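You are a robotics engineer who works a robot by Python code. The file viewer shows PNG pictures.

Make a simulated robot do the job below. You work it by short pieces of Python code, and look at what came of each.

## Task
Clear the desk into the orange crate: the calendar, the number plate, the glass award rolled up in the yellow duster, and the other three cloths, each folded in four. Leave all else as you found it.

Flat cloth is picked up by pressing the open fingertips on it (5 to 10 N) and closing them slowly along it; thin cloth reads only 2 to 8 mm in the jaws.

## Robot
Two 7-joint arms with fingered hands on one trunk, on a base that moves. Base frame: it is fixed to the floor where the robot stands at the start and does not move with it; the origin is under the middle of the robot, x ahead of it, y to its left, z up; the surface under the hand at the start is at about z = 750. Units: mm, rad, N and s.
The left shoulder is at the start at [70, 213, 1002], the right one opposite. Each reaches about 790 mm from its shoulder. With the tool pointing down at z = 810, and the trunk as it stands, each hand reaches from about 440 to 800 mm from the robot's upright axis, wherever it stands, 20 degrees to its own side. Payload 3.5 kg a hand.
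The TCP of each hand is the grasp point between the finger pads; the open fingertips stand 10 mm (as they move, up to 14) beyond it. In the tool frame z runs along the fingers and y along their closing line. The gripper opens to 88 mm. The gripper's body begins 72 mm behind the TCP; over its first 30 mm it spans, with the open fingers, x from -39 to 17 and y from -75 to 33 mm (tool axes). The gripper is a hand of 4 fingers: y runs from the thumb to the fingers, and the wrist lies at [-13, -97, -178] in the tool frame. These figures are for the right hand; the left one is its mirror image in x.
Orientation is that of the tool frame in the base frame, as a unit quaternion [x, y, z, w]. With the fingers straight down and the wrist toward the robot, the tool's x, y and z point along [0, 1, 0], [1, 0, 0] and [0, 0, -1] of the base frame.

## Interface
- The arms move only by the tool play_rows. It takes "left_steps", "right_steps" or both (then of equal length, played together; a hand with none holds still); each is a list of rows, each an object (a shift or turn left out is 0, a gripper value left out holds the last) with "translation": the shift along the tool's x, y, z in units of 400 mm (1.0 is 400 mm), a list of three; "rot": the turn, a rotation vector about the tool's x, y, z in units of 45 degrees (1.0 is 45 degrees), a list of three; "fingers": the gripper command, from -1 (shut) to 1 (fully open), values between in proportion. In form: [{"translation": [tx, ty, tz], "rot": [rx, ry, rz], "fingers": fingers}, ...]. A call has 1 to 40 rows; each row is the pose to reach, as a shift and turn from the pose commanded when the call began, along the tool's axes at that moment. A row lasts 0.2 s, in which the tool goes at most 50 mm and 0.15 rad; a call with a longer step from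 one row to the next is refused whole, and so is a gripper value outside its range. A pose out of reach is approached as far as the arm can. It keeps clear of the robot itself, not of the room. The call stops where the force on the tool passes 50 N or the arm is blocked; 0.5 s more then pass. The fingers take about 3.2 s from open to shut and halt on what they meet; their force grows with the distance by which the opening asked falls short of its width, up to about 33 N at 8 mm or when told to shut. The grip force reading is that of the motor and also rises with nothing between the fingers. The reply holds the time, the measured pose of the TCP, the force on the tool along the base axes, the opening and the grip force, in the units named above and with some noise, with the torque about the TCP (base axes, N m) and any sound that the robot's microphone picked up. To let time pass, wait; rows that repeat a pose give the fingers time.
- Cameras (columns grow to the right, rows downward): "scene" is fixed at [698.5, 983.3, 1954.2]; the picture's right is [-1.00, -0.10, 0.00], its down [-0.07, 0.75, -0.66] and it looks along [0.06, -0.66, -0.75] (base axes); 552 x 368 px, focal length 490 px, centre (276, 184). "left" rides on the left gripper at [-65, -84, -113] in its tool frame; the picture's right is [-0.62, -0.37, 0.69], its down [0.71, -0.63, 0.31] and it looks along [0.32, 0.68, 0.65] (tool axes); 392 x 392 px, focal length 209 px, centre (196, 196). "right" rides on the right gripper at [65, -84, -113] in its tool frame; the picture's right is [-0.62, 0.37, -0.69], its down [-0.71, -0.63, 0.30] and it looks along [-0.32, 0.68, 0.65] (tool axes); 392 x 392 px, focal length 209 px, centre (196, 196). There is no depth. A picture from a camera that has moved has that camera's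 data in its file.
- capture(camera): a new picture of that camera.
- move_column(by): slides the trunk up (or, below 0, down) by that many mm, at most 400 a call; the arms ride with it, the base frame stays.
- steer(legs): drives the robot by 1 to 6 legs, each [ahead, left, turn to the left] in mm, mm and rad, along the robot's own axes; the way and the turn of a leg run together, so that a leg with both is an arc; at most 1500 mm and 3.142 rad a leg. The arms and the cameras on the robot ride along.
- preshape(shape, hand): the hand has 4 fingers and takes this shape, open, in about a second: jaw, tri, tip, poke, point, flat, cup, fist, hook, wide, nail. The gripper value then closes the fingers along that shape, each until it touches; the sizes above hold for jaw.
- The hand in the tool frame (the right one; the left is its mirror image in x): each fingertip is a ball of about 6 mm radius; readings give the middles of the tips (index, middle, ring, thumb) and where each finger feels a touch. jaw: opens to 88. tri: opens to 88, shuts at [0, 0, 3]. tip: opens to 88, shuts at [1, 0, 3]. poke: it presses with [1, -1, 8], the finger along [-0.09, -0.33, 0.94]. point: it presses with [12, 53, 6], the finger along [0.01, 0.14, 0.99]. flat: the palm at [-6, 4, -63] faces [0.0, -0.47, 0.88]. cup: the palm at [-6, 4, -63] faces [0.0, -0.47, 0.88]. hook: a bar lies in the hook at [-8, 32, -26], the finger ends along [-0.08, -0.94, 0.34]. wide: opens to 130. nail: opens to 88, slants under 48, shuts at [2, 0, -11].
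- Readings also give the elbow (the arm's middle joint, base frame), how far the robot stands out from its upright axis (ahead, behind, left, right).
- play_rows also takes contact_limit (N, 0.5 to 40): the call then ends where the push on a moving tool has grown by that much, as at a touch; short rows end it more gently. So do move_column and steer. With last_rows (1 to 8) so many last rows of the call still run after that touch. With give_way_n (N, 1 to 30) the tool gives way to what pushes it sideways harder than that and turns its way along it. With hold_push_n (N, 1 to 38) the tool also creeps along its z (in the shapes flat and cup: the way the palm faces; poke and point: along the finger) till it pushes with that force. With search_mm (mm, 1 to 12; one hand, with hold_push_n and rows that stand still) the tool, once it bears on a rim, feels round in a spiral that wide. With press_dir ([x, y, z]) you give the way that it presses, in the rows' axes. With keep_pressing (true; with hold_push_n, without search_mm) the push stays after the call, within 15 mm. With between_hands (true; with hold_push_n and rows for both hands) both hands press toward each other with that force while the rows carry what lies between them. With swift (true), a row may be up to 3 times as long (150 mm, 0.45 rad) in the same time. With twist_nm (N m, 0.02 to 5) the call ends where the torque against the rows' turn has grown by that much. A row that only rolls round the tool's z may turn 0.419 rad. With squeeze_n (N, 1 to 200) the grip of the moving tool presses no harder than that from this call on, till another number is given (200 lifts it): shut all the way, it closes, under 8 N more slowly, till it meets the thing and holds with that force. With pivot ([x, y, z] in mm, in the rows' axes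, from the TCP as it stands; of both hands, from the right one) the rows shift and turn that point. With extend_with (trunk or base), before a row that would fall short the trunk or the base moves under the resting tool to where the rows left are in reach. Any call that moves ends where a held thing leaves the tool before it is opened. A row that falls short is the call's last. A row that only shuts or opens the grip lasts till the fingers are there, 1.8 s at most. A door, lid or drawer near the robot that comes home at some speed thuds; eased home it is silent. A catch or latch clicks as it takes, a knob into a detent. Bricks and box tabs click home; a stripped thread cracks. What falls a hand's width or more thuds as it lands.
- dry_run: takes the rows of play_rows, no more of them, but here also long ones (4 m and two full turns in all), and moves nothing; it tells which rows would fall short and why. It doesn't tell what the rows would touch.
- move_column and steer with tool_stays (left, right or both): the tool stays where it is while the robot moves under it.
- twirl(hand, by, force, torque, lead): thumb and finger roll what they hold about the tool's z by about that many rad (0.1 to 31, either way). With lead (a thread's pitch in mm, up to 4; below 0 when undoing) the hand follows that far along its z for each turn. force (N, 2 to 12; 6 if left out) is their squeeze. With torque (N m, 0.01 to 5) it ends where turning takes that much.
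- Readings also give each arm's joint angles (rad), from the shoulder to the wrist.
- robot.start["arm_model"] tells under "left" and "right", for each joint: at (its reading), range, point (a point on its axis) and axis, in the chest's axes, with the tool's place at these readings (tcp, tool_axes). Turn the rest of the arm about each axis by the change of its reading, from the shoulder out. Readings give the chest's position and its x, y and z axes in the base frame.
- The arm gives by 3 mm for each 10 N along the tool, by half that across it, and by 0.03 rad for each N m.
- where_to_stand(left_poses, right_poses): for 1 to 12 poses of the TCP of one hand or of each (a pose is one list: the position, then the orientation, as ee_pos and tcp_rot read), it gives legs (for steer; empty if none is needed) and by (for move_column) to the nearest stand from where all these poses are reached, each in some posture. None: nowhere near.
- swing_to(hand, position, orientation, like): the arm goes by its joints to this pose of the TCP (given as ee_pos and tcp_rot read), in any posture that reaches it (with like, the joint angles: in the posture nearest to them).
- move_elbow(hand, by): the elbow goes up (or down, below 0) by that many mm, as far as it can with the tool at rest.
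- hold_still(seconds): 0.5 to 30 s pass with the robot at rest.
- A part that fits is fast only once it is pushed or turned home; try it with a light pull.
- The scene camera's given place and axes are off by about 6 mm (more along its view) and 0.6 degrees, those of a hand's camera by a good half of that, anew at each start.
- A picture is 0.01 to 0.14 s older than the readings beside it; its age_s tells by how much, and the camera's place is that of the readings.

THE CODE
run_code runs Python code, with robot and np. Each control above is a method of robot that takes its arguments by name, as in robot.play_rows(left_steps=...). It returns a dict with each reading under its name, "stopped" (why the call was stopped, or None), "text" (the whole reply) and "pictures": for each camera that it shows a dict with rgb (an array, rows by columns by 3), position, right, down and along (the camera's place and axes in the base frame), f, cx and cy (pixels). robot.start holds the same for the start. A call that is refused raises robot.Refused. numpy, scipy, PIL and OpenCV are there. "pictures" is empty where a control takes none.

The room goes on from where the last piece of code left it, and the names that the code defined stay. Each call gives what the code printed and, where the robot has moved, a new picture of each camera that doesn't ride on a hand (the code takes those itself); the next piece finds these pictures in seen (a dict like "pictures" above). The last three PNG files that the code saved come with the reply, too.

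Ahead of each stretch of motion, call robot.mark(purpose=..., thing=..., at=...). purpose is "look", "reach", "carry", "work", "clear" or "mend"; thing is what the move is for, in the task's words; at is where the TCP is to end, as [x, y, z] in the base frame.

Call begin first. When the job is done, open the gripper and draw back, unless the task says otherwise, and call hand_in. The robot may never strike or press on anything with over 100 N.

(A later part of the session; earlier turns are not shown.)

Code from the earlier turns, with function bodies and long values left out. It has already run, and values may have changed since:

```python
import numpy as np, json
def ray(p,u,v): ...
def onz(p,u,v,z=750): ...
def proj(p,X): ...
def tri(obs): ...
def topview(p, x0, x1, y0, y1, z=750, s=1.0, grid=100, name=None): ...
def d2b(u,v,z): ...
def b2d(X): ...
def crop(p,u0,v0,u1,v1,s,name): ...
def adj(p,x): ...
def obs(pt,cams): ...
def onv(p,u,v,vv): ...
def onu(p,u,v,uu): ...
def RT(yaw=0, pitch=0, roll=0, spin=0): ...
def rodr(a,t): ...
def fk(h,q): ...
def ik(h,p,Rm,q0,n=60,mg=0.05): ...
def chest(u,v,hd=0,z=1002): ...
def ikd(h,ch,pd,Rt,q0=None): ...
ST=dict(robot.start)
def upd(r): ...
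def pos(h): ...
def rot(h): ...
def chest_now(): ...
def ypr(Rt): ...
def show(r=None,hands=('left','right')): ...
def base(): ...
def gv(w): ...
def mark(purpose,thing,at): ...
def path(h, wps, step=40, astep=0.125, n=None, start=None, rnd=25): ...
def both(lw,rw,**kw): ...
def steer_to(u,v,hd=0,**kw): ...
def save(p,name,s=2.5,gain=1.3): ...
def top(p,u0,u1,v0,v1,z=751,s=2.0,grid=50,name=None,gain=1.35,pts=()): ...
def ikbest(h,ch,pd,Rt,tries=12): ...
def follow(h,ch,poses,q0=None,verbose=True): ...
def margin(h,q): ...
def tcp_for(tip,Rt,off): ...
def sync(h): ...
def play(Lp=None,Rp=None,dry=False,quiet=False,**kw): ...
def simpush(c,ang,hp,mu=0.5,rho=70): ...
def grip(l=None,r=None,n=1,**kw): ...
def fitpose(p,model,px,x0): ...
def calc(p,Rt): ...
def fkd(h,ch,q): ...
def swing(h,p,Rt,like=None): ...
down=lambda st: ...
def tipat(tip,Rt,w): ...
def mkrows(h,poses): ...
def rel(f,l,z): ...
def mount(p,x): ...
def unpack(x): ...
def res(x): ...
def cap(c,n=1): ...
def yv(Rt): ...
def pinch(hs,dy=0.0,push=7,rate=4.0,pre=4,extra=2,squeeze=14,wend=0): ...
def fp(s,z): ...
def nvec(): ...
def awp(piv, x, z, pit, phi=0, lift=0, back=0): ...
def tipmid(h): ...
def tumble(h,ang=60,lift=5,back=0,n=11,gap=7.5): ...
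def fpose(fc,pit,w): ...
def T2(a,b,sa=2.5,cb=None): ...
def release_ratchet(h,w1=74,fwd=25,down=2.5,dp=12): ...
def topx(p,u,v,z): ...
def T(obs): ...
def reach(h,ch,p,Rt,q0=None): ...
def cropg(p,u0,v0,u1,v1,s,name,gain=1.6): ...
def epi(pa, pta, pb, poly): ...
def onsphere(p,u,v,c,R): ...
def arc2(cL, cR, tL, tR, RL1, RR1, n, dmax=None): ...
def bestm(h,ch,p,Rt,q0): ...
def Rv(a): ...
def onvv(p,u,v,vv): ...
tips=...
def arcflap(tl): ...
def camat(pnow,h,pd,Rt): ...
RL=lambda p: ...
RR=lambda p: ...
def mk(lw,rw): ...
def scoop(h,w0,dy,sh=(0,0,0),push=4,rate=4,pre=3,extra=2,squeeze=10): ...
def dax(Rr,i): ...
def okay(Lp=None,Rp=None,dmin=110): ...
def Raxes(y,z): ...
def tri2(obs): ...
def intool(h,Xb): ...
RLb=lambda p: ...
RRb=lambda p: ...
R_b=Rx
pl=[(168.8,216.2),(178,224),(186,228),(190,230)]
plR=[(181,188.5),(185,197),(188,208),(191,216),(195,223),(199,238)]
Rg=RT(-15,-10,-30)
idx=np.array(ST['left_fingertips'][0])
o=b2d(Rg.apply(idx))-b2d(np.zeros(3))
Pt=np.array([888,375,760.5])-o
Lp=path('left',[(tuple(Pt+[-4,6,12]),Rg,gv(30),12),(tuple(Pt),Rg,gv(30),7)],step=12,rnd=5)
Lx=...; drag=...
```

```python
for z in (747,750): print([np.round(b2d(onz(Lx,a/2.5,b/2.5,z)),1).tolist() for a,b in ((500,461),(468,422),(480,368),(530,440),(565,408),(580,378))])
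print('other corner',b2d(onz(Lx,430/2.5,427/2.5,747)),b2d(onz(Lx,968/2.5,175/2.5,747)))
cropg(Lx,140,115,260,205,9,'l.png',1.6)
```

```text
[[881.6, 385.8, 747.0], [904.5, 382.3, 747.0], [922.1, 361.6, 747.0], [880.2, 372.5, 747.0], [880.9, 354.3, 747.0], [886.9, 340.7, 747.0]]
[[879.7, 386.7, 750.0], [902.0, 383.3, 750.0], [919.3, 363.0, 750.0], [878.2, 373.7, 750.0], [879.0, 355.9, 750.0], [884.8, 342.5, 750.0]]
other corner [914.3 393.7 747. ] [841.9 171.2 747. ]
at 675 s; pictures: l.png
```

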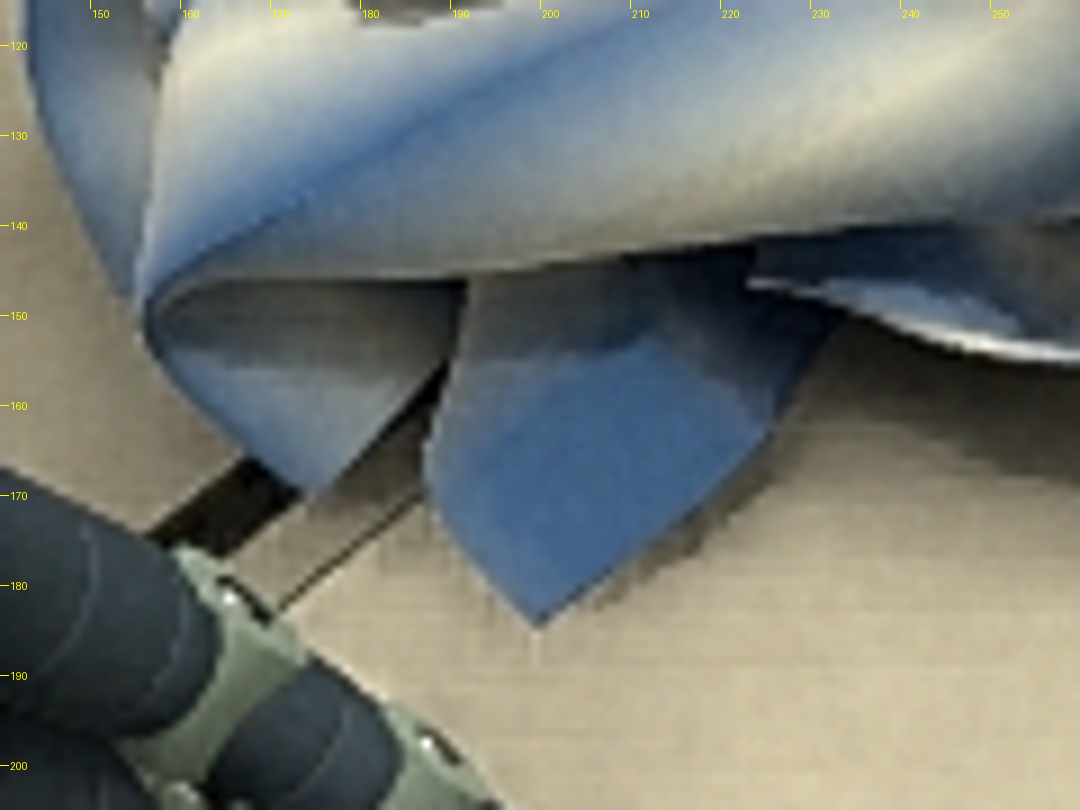

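```python
Pt=np.array([892,373,757.0])-o
mark('mend','blue cloth',tuple(Pt))
Lp=path('left',[(tuple(pos('left')+[4,-4,8]),Rg,gv(30),10),(tuple(Pt+[-6,6,5]),Rg,gv(30),14),(tuple(Pt),Rg,gv(30),7)],step=12,rnd=5)
if okay(Lp,None,dmin=150):
    play(Lp,None)
    Lp=[(Pt+[0,0,-2.*i],Rg,gv(30)) for i in range(1,6)]
    play(Lp,None,contact_limit=3)
    Lx=cap('left',2);cropg(Lx,150,170,270,290,8,'l0.png',1.7)
```

```text
TCP spacing 282..299
dry 7 every row is in reach
stopped: None | t 676.7 | ["left joints allow a turn about the tool's z of: [0.873, -0.349]"]
left pos [873.5 380.3 762.8] ypr [-15.  -10.3 -29.8] F [-0.1  0.1  0.3] w 31.2 g 0.0 q [1.58, -0.15, 1.0, 0.9, 0.45, -0.18, -0.31] elb [ 652.6  681.2 1063.2]
stopped: stopped in row 5 (left hand): the force on the tool changed by as much as was asked; the commanded pose now lies on the row's line, as far along as the tool got | t 678.1 | ["left joints allow a turn about the tool's z of: [0.873, -0.349]", "stopped in row 5 (left hand): the force on the tool changed by as much as was asked; the commanded pose now lies on the row's line, as far along as the tool got"]
left pos [872.6 378.7 758.9] ypr [-15.  -10.  -30.2] F [-0.2  0.1  1.4] w 31.1 g 0.0 q [1.57, -0.15, 1.0, 0.89, 0.44, -0.17, -0.31] elb [ 651.6  680.8 1059. ]
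at 678 s; pictures: scene, l0.png
```

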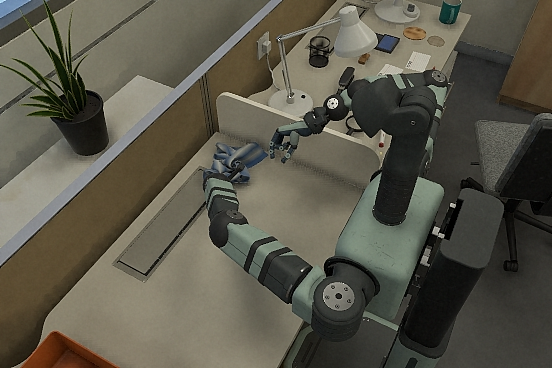

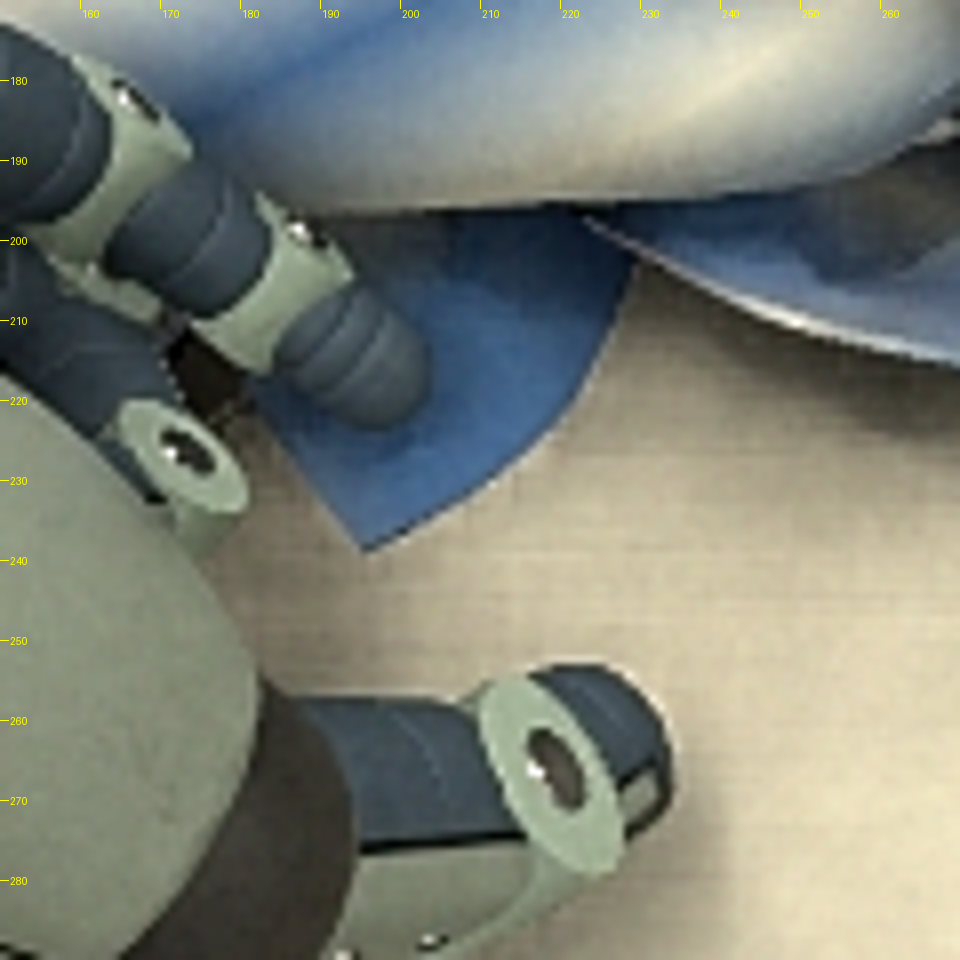

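```python
mark('work','blue cloth',tuple(pos('left')+[-32,34,0]))
drag('left',(-32,34,0),8,5,pre=3)
Lx=cap('left',2);save(Lx,'l.png',gain=1.5);cropg(Lx,150,130,290,270,7,'l0.png',1.7)
```

```text
stopped: None | t 680.7 | ["left joints allow a turn about the tool's z of: [1.222, -0.873]"]
left pos [841.6 413.1 758.3] ypr [-15.   -9.8 -30.3] F [ 0.4 -1.   4.5] w 29.5 g 0.2 q [1.63, 0.03, 1.01, 1.24, 0.41, -0.0, -0.28] elb [ 660.   733.2 1078.1]
at 681 s; pictures: scene, l.png, l0.png
```

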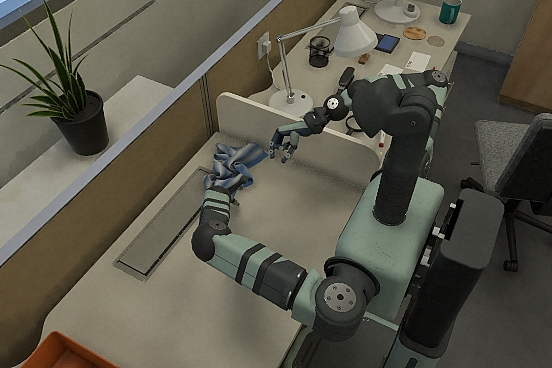

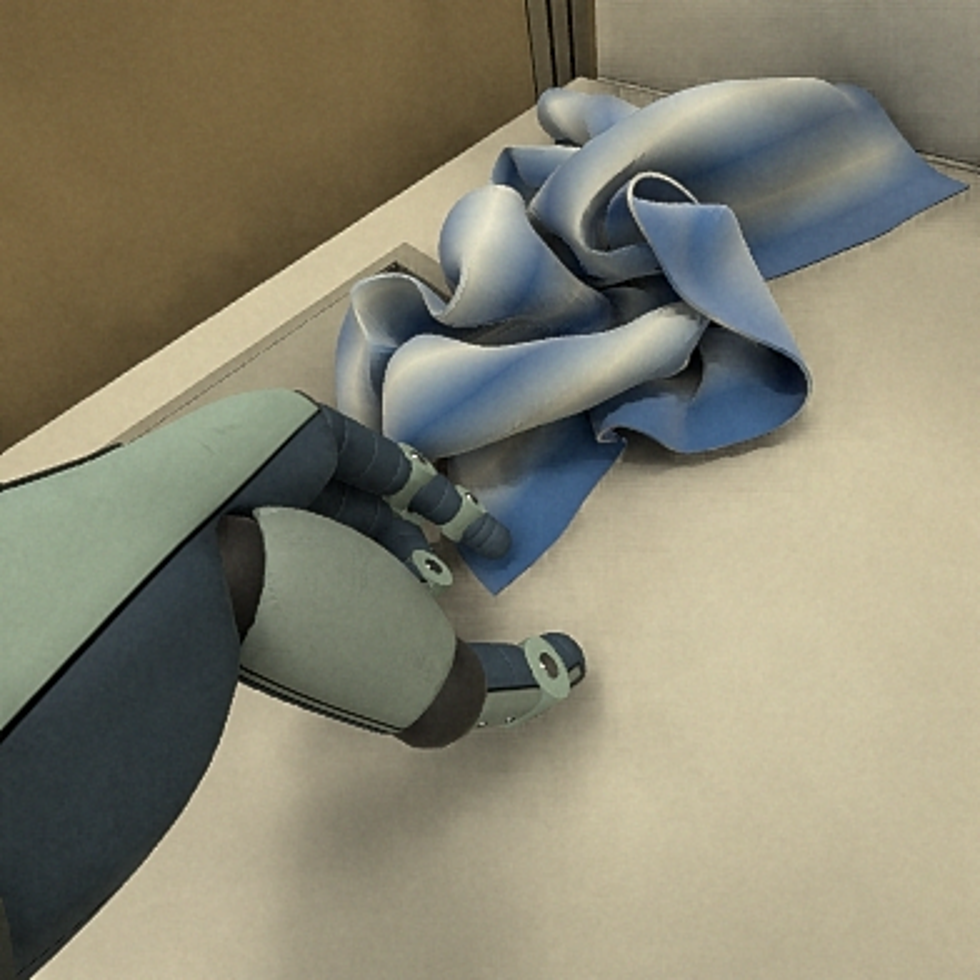

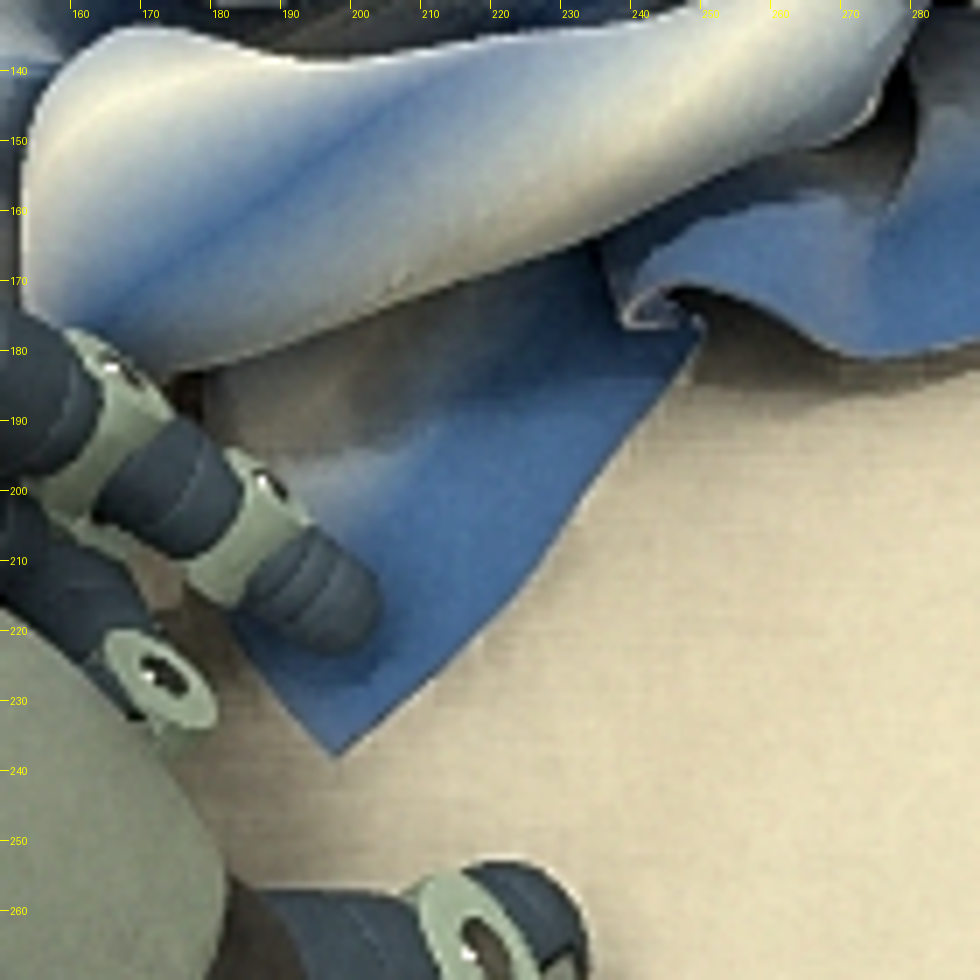

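```python
P_=[b2d(onz(Lx,a,b,747.5)) for a,b in ((197.8,238),(183,219),(224,215),(250,178),(179,190))]
print(np.round(P_,1))
for z in (765,775): print([np.round(b2d(onz(Lx,a,b,z)),0).tolist() for a,b in ((175,183),(205,174),(235,164),(239,176))])
```

```text
[[849.3 416.5 747.5]
 [870.4 414.8 747.5]
 [848.7 389.1 747.5]
 [857.7 349.5 747.5]
 [895.5 399.5 747.5]]
[[891.0, 401.0, 765.0], [879.0, 379.0, 765.0], [867.0, 356.0, 765.0], [857.0, 363.0, 765.0]]
[[883.0, 403.0, 775.0], [872.0, 383.0, 775.0], [861.0, 362.0, 775.0], [851.0, 368.0, 775.0]]
at 681 s; pictures: none, as the robot has not moved
```

```python
mark('work','blue cloth',tuple(pos('left')+[-14,34,0]))
drag('left',(-14,34,0),7,5,pre=2)
Lx=cap('left',2);save(Lx,'l.png',gain=1.5);top(Lx,790,950,300,500,z=748,s=5,grid=20,name='t.png',gain=1.6)
```

```text
stopped: None | t 683.0 | ["left joints allow a turn about the tool's z of: [1.396, -1.047]"]
left pos [826.8 446.3 758.3] ypr [-15.1  -9.8 -30.3] F [ 0.4 -0.6  5.7] w 30.2 g 0.0 q [1.66, 0.14, 0.99, 1.4, 0.38, 0.05, -0.29] elb [ 659.9  769.  1087.1]
at 683 s; pictures: scene, l.png, t.png
```

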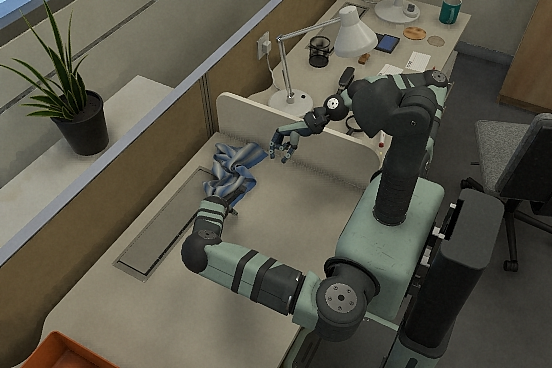

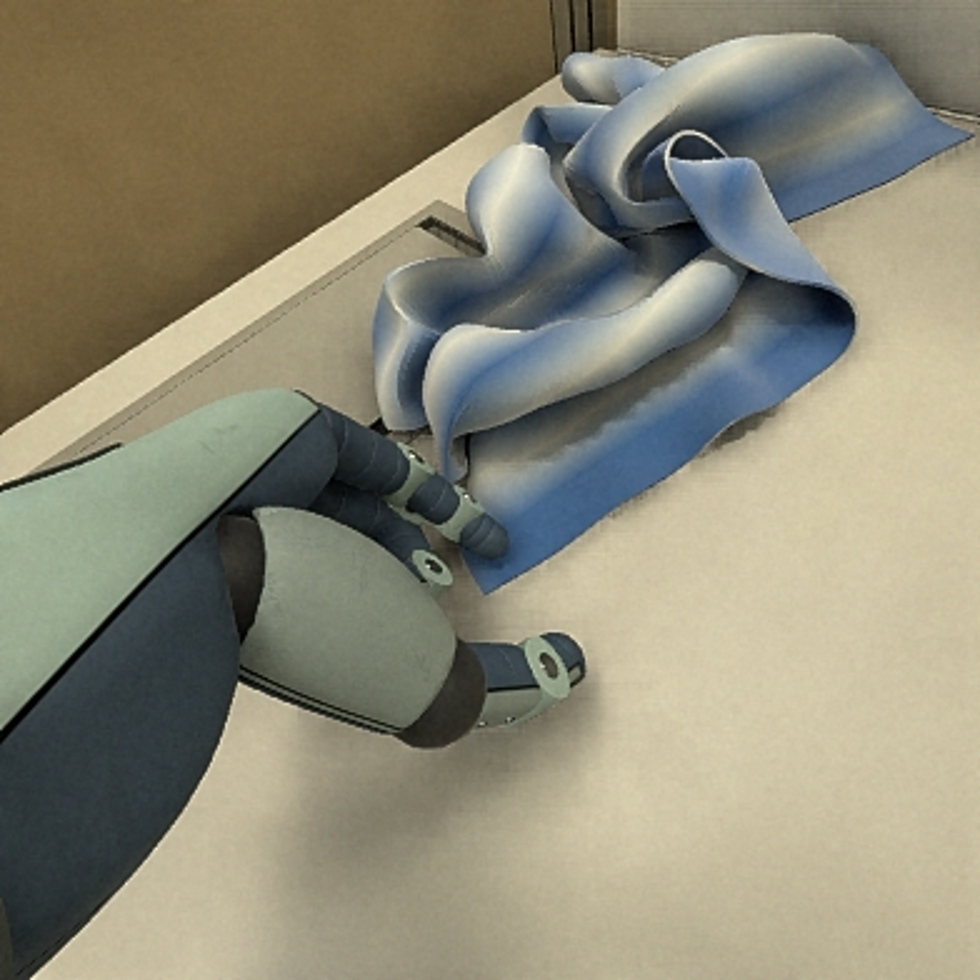

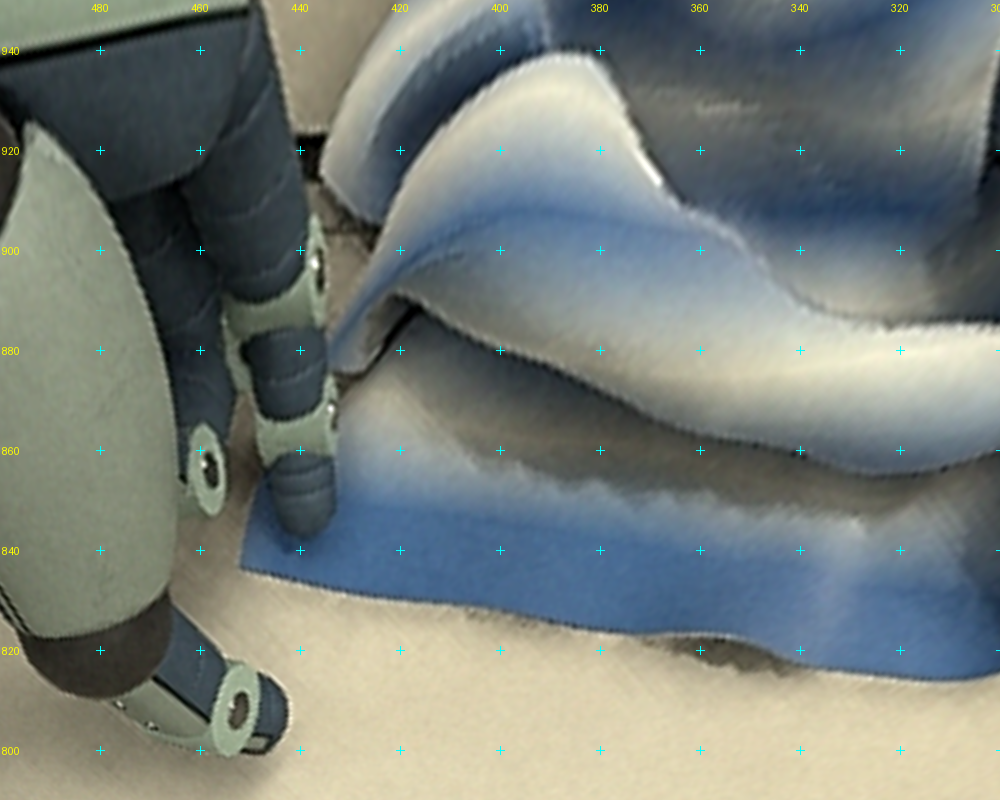

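```python
mark('work','blue cloth',tuple(pos('left')+[-70,290,0]))
drag('left',(-70,290,0),22,5,pre=1)
Lx=cap('left',2);Rx=cap('right',2);Sx=cap('scene',3);save(Lx,'l.png',gain=1.5);save(Rx,'r.png');top(Sx,620,1070,130,830,z=750,s=1.6,name='t.png')
```

```text
stopped: None | t 688.1 | ["left joints allow a turn about the tool's z of: [3.665, -2.269]"]
left pos [757.4 737.4 757.9] ypr [-15.1  -9.9 -30.6] F [-0.2 -0.7  5.5] w 29.8 g 0.1 q [1.93, 0.98, 0.61, 1.86, 0.22, -0.13, -0.77] elb [ 539.   985.  1117.2]
at 688 s; pictures: scene, l.png, r.png, t.png
```

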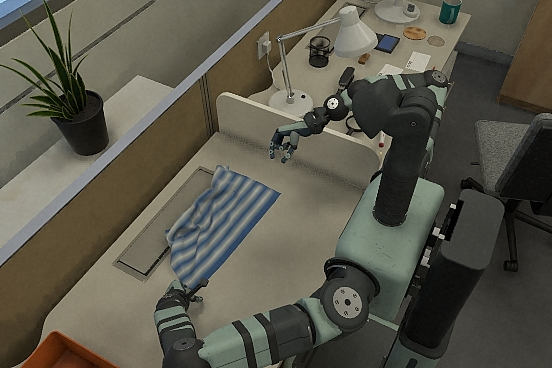

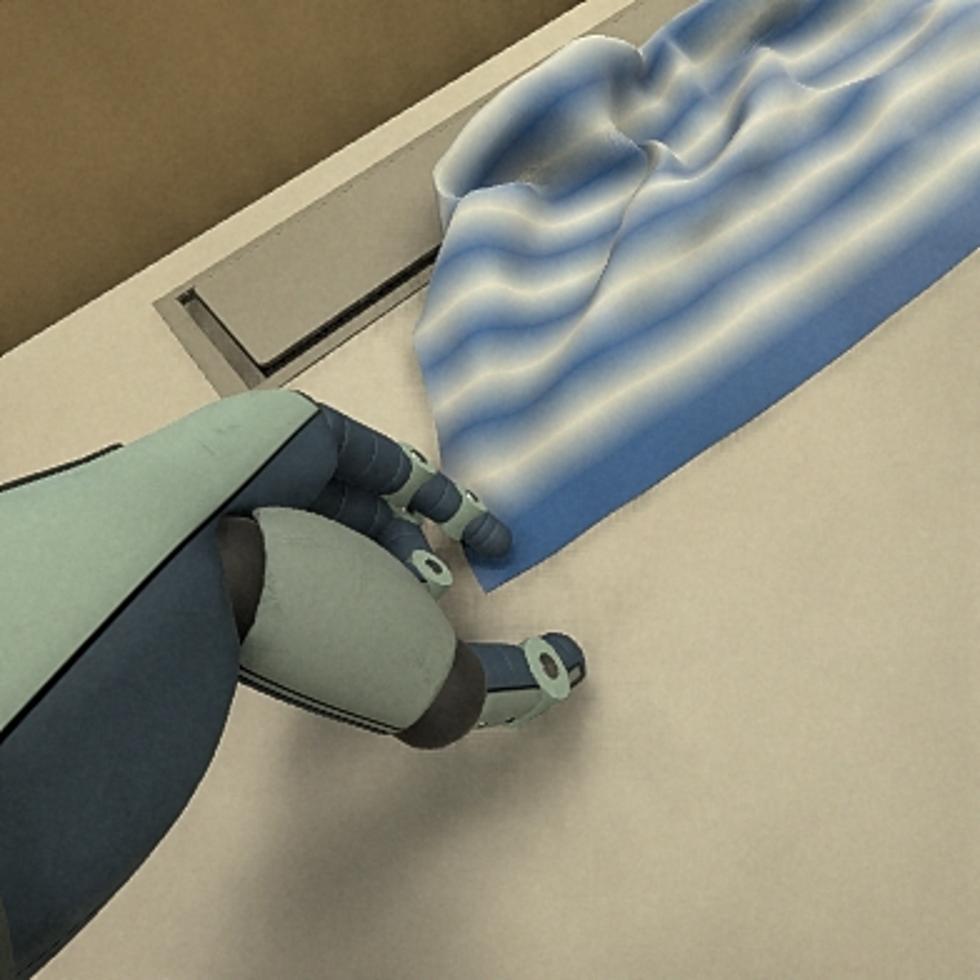

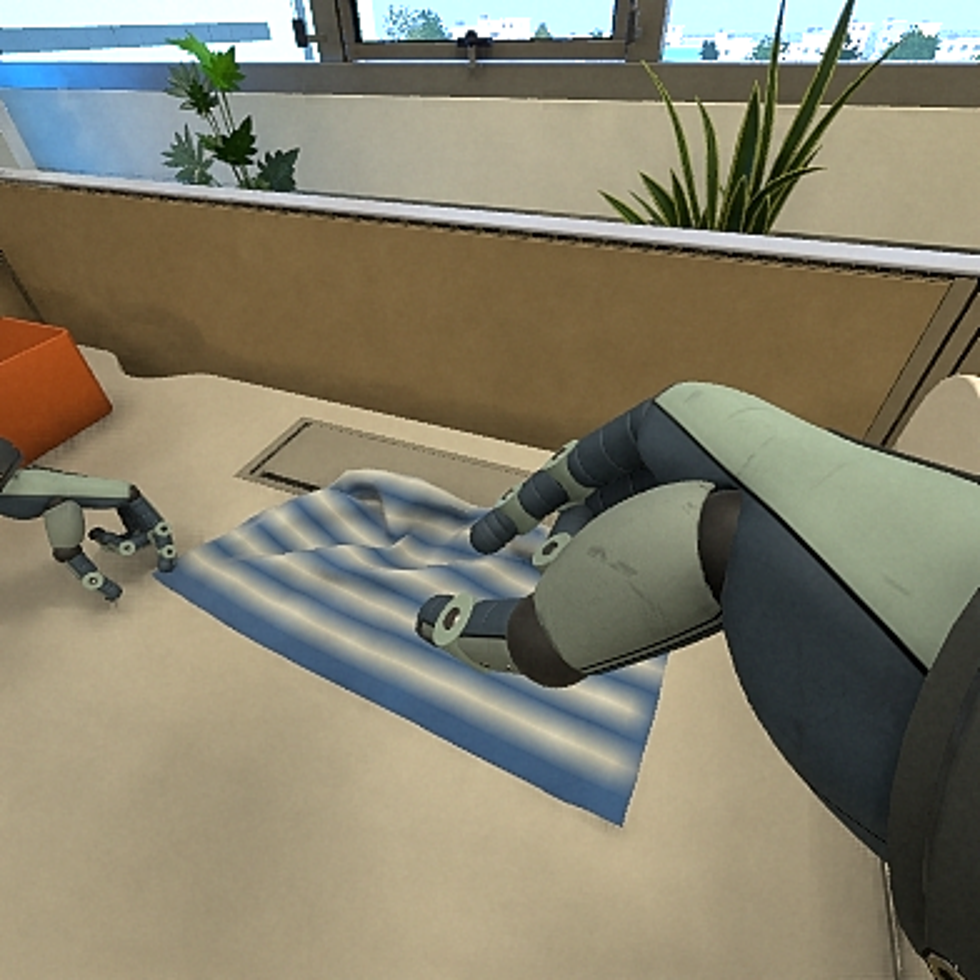

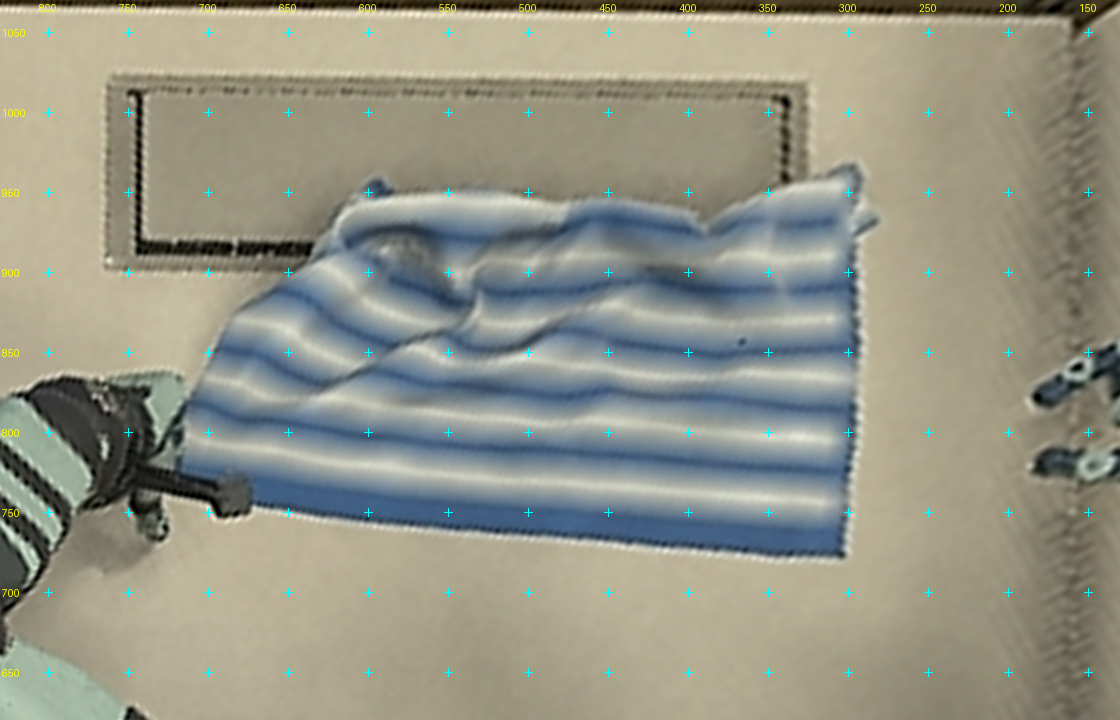

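```python
mark('work','blue cloth',tuple(pos('left')+[-22,78,0]))
drag('left',(-22,78,0),7,5,pre=1)
Lx=cap('left',2);Rx=cap('right',2);Sx=cap('scene',3);top(Sx,620,1070,200,900,z=750,s=1.6,name='t.png');top(Lx,680,880,650,880,z=748.5,s=4,grid=20,name='l.png');top(Rx,660,860,300,530,z=750,s=4,grid=20,name='r.png')
```

```text
stopped: None | t 690.2 | ["left joints allow a turn about the tool's z of: [3.491, -2.443]"]
left pos [736.  816.1 757.4] ypr [-15.2  -9.6 -30.1] F [ 0.4 -1.2  6.2] w 30.2 g 0.0 q [2.06, 1.17, 0.48, 1.82, 0.27, -0.28, -0.96] elb [ 488.9 1016.1 1112.9]
at 690 s; pictures: scene, t.png, l.png, r.png
```

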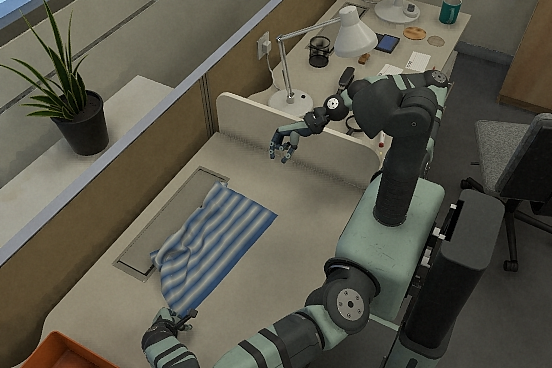

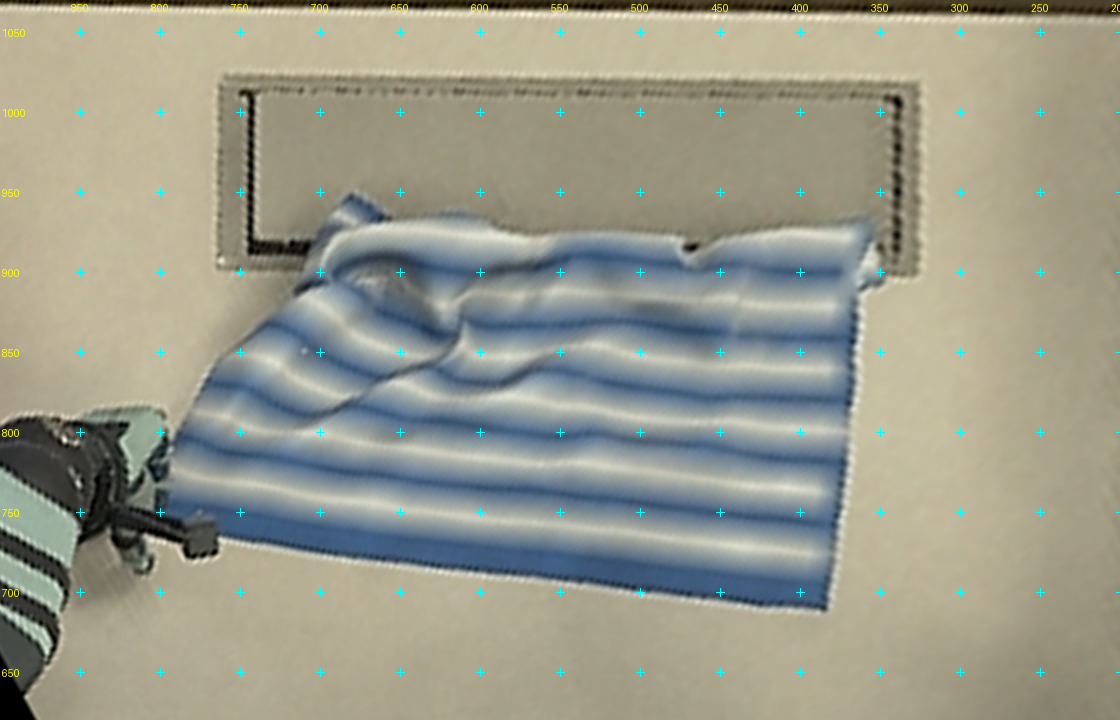

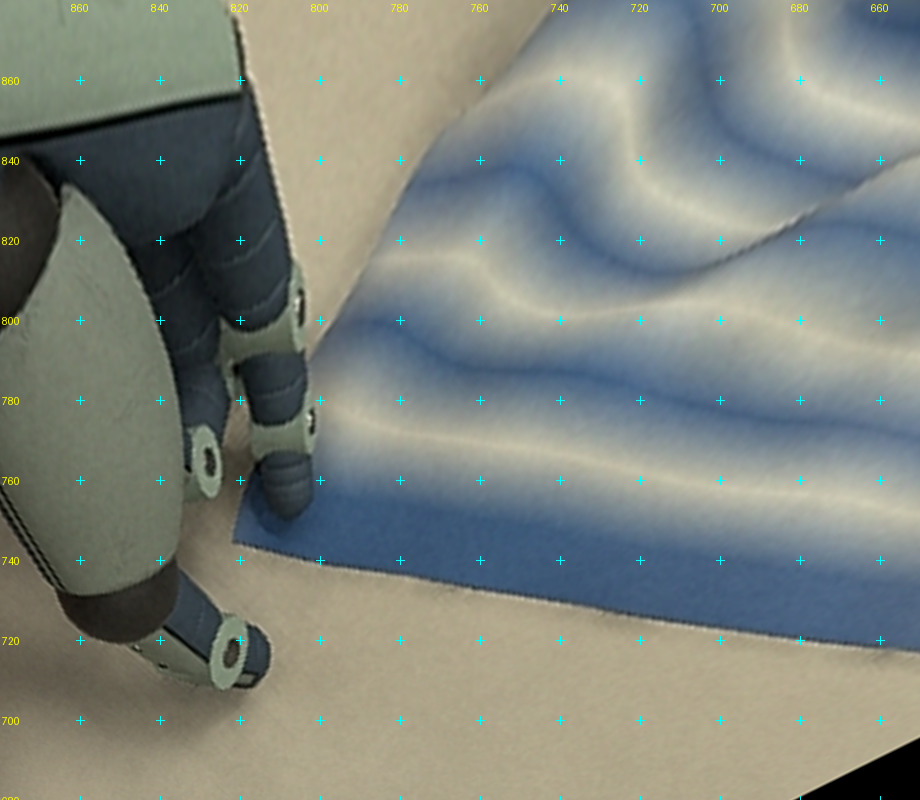

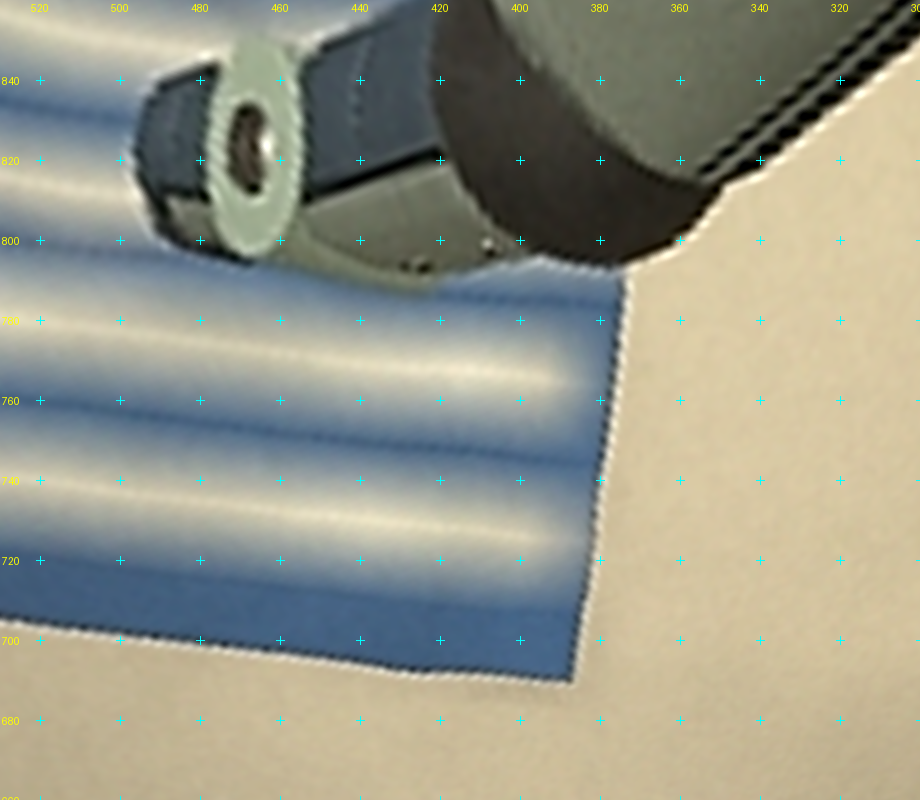

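```python
mark('reach','blue cloth',(749,785,762))
RLp=RT(-99,0,0);RRp=RT(84,0,0)
Lp,Rp=both([((738,815,790),RT(-25,-6,-22),gv(36),15),((747,792,800),RT(-90,0,0),gv(42)),((749,785,775),RLp,gv(42),15)],
           [((695,410,930),RT(35,0,28),gv(36)),((703,418,830),RT(80,0,0),gv(42)),((704,419,775),RRp,gv(42),15)],step=28)
if okay(Lp,Rp,dmin=250):
    play(Lp,Rp)
    Lx=cap('left',2);Rx=cap('right',2)
    top(Lx,680,880,650,880,z=748.5,s=4,grid=20,name='l.png',pts=[tuple(t[:2]) for t in tips('left')[[0,3]]]);top(Rx,630,830,330,560,z=750,s=4,grid=20,name='r.png',pts=[tuple(t[:2]) for t in tips('right')[[0,3]]])
    print(tips('left')[[0,3]],tips('right')[[0,3]])
```

```text
TCP spacing 369..494
left cmd off [-1.1 -1.  -2.4]
left cmd off [-1.1 -1.  -2.4]
stopped: None | t 694.9 | ["left joints allow a turn about the tool's z of: [1.92, -5.76]", "right joints allow a turn about the tool's z of: [1.047, -1.92]"]
left pos [749.1 786.  775.3] ypr [-99.    0.1  -0.4] F [-0.1  0.3  0.4] w 40.7 g 0.0 q [2.08, 0.73, 0.36, 1.62, 0.16, -0.8, -2.19] elb [ 575.1  938.2 1162.9]
right pos [703.3 419.  775.6] ypr [83.9  0.1 -0.1] F [0.3 0.4 1. ] w 40.5 g 0.1 q [2.06, 0.68, 0.55, 2.04, 0.16, -0.21, -1.77] elb [ 588.1  149.8 1166. ]
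[[745.5 758.9 772.7]
 [753.6 812.3 772.9]] [[706.7 446.  772.7]
 [700.1 392.3 772.6]]
at 695 s; pictures: scene, l.png, r.png
```

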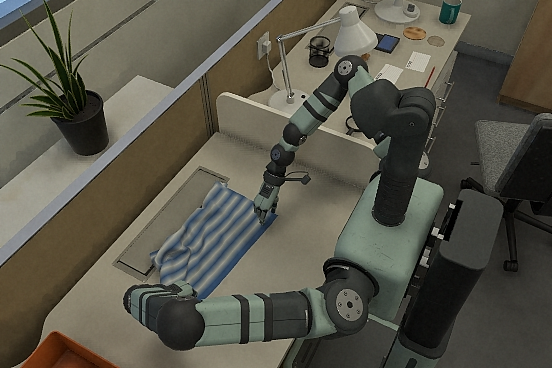

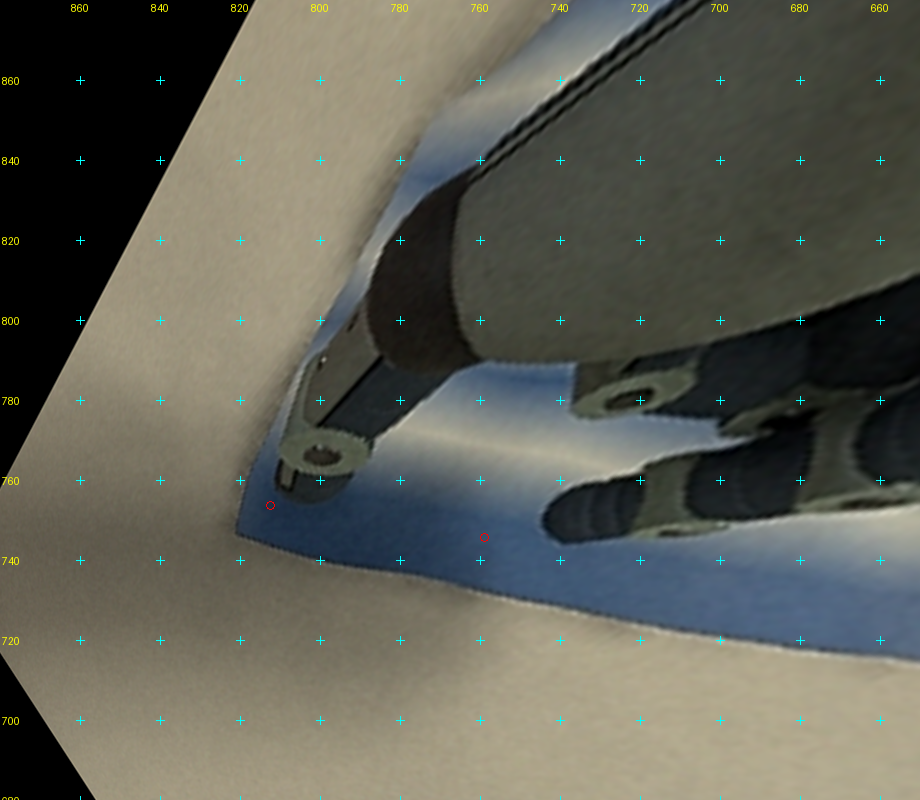

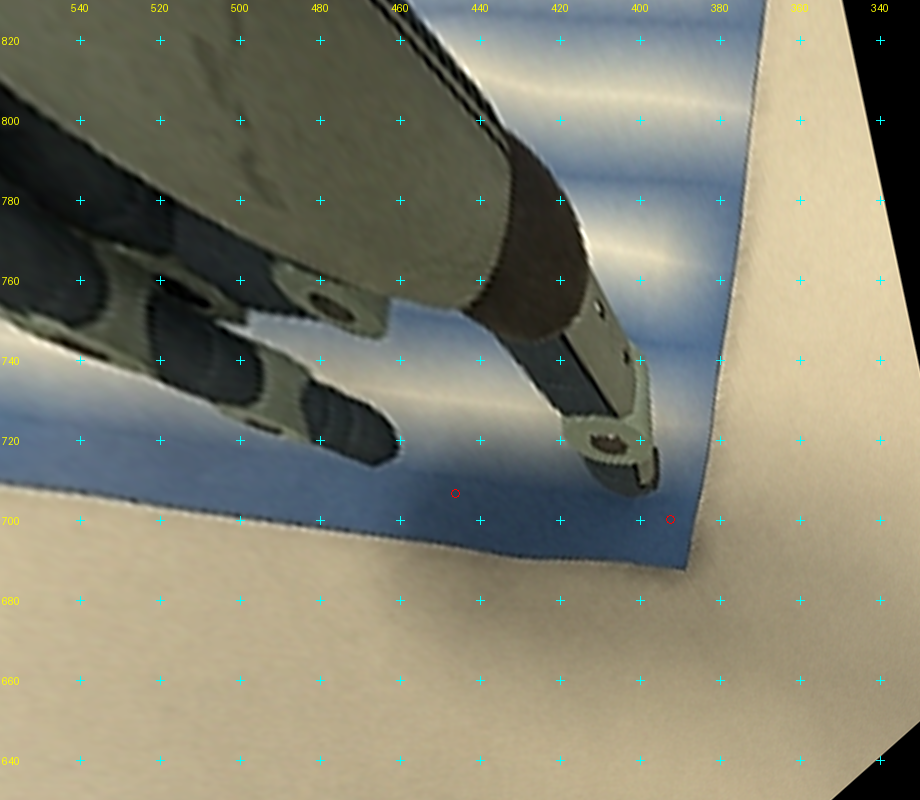

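```python
import inspect
show()
Lx=cap('left',3);Rx=cap('right',3);Sx=cap('scene',3)
save(Lx,'L.png');save(Rx,'R.png');save(Sx,'S.png')
```

```text
left pos [749.1 786.  775.3] ypr [-99.    0.1  -0.4] F [-0.1  0.3  0.4] w 40.7 g 0.0 q [2.08, 0.73, 0.36, 1.62, 0.16, -0.8, -2.19] elb [ 575.1  938.2 1162.9]
right pos [703.3 419.  775.6] ypr [83.9  0.1 -0.1] F [0.3 0.4 1. ] w 40.5 g 0.1 q [2.06, 0.68, 0.55, 2.04, 0.16, -0.21, -1.77] elb [ 588.1  149.8 1166. ]
at 695 s; pictures: L.png, R.png, S.png
```

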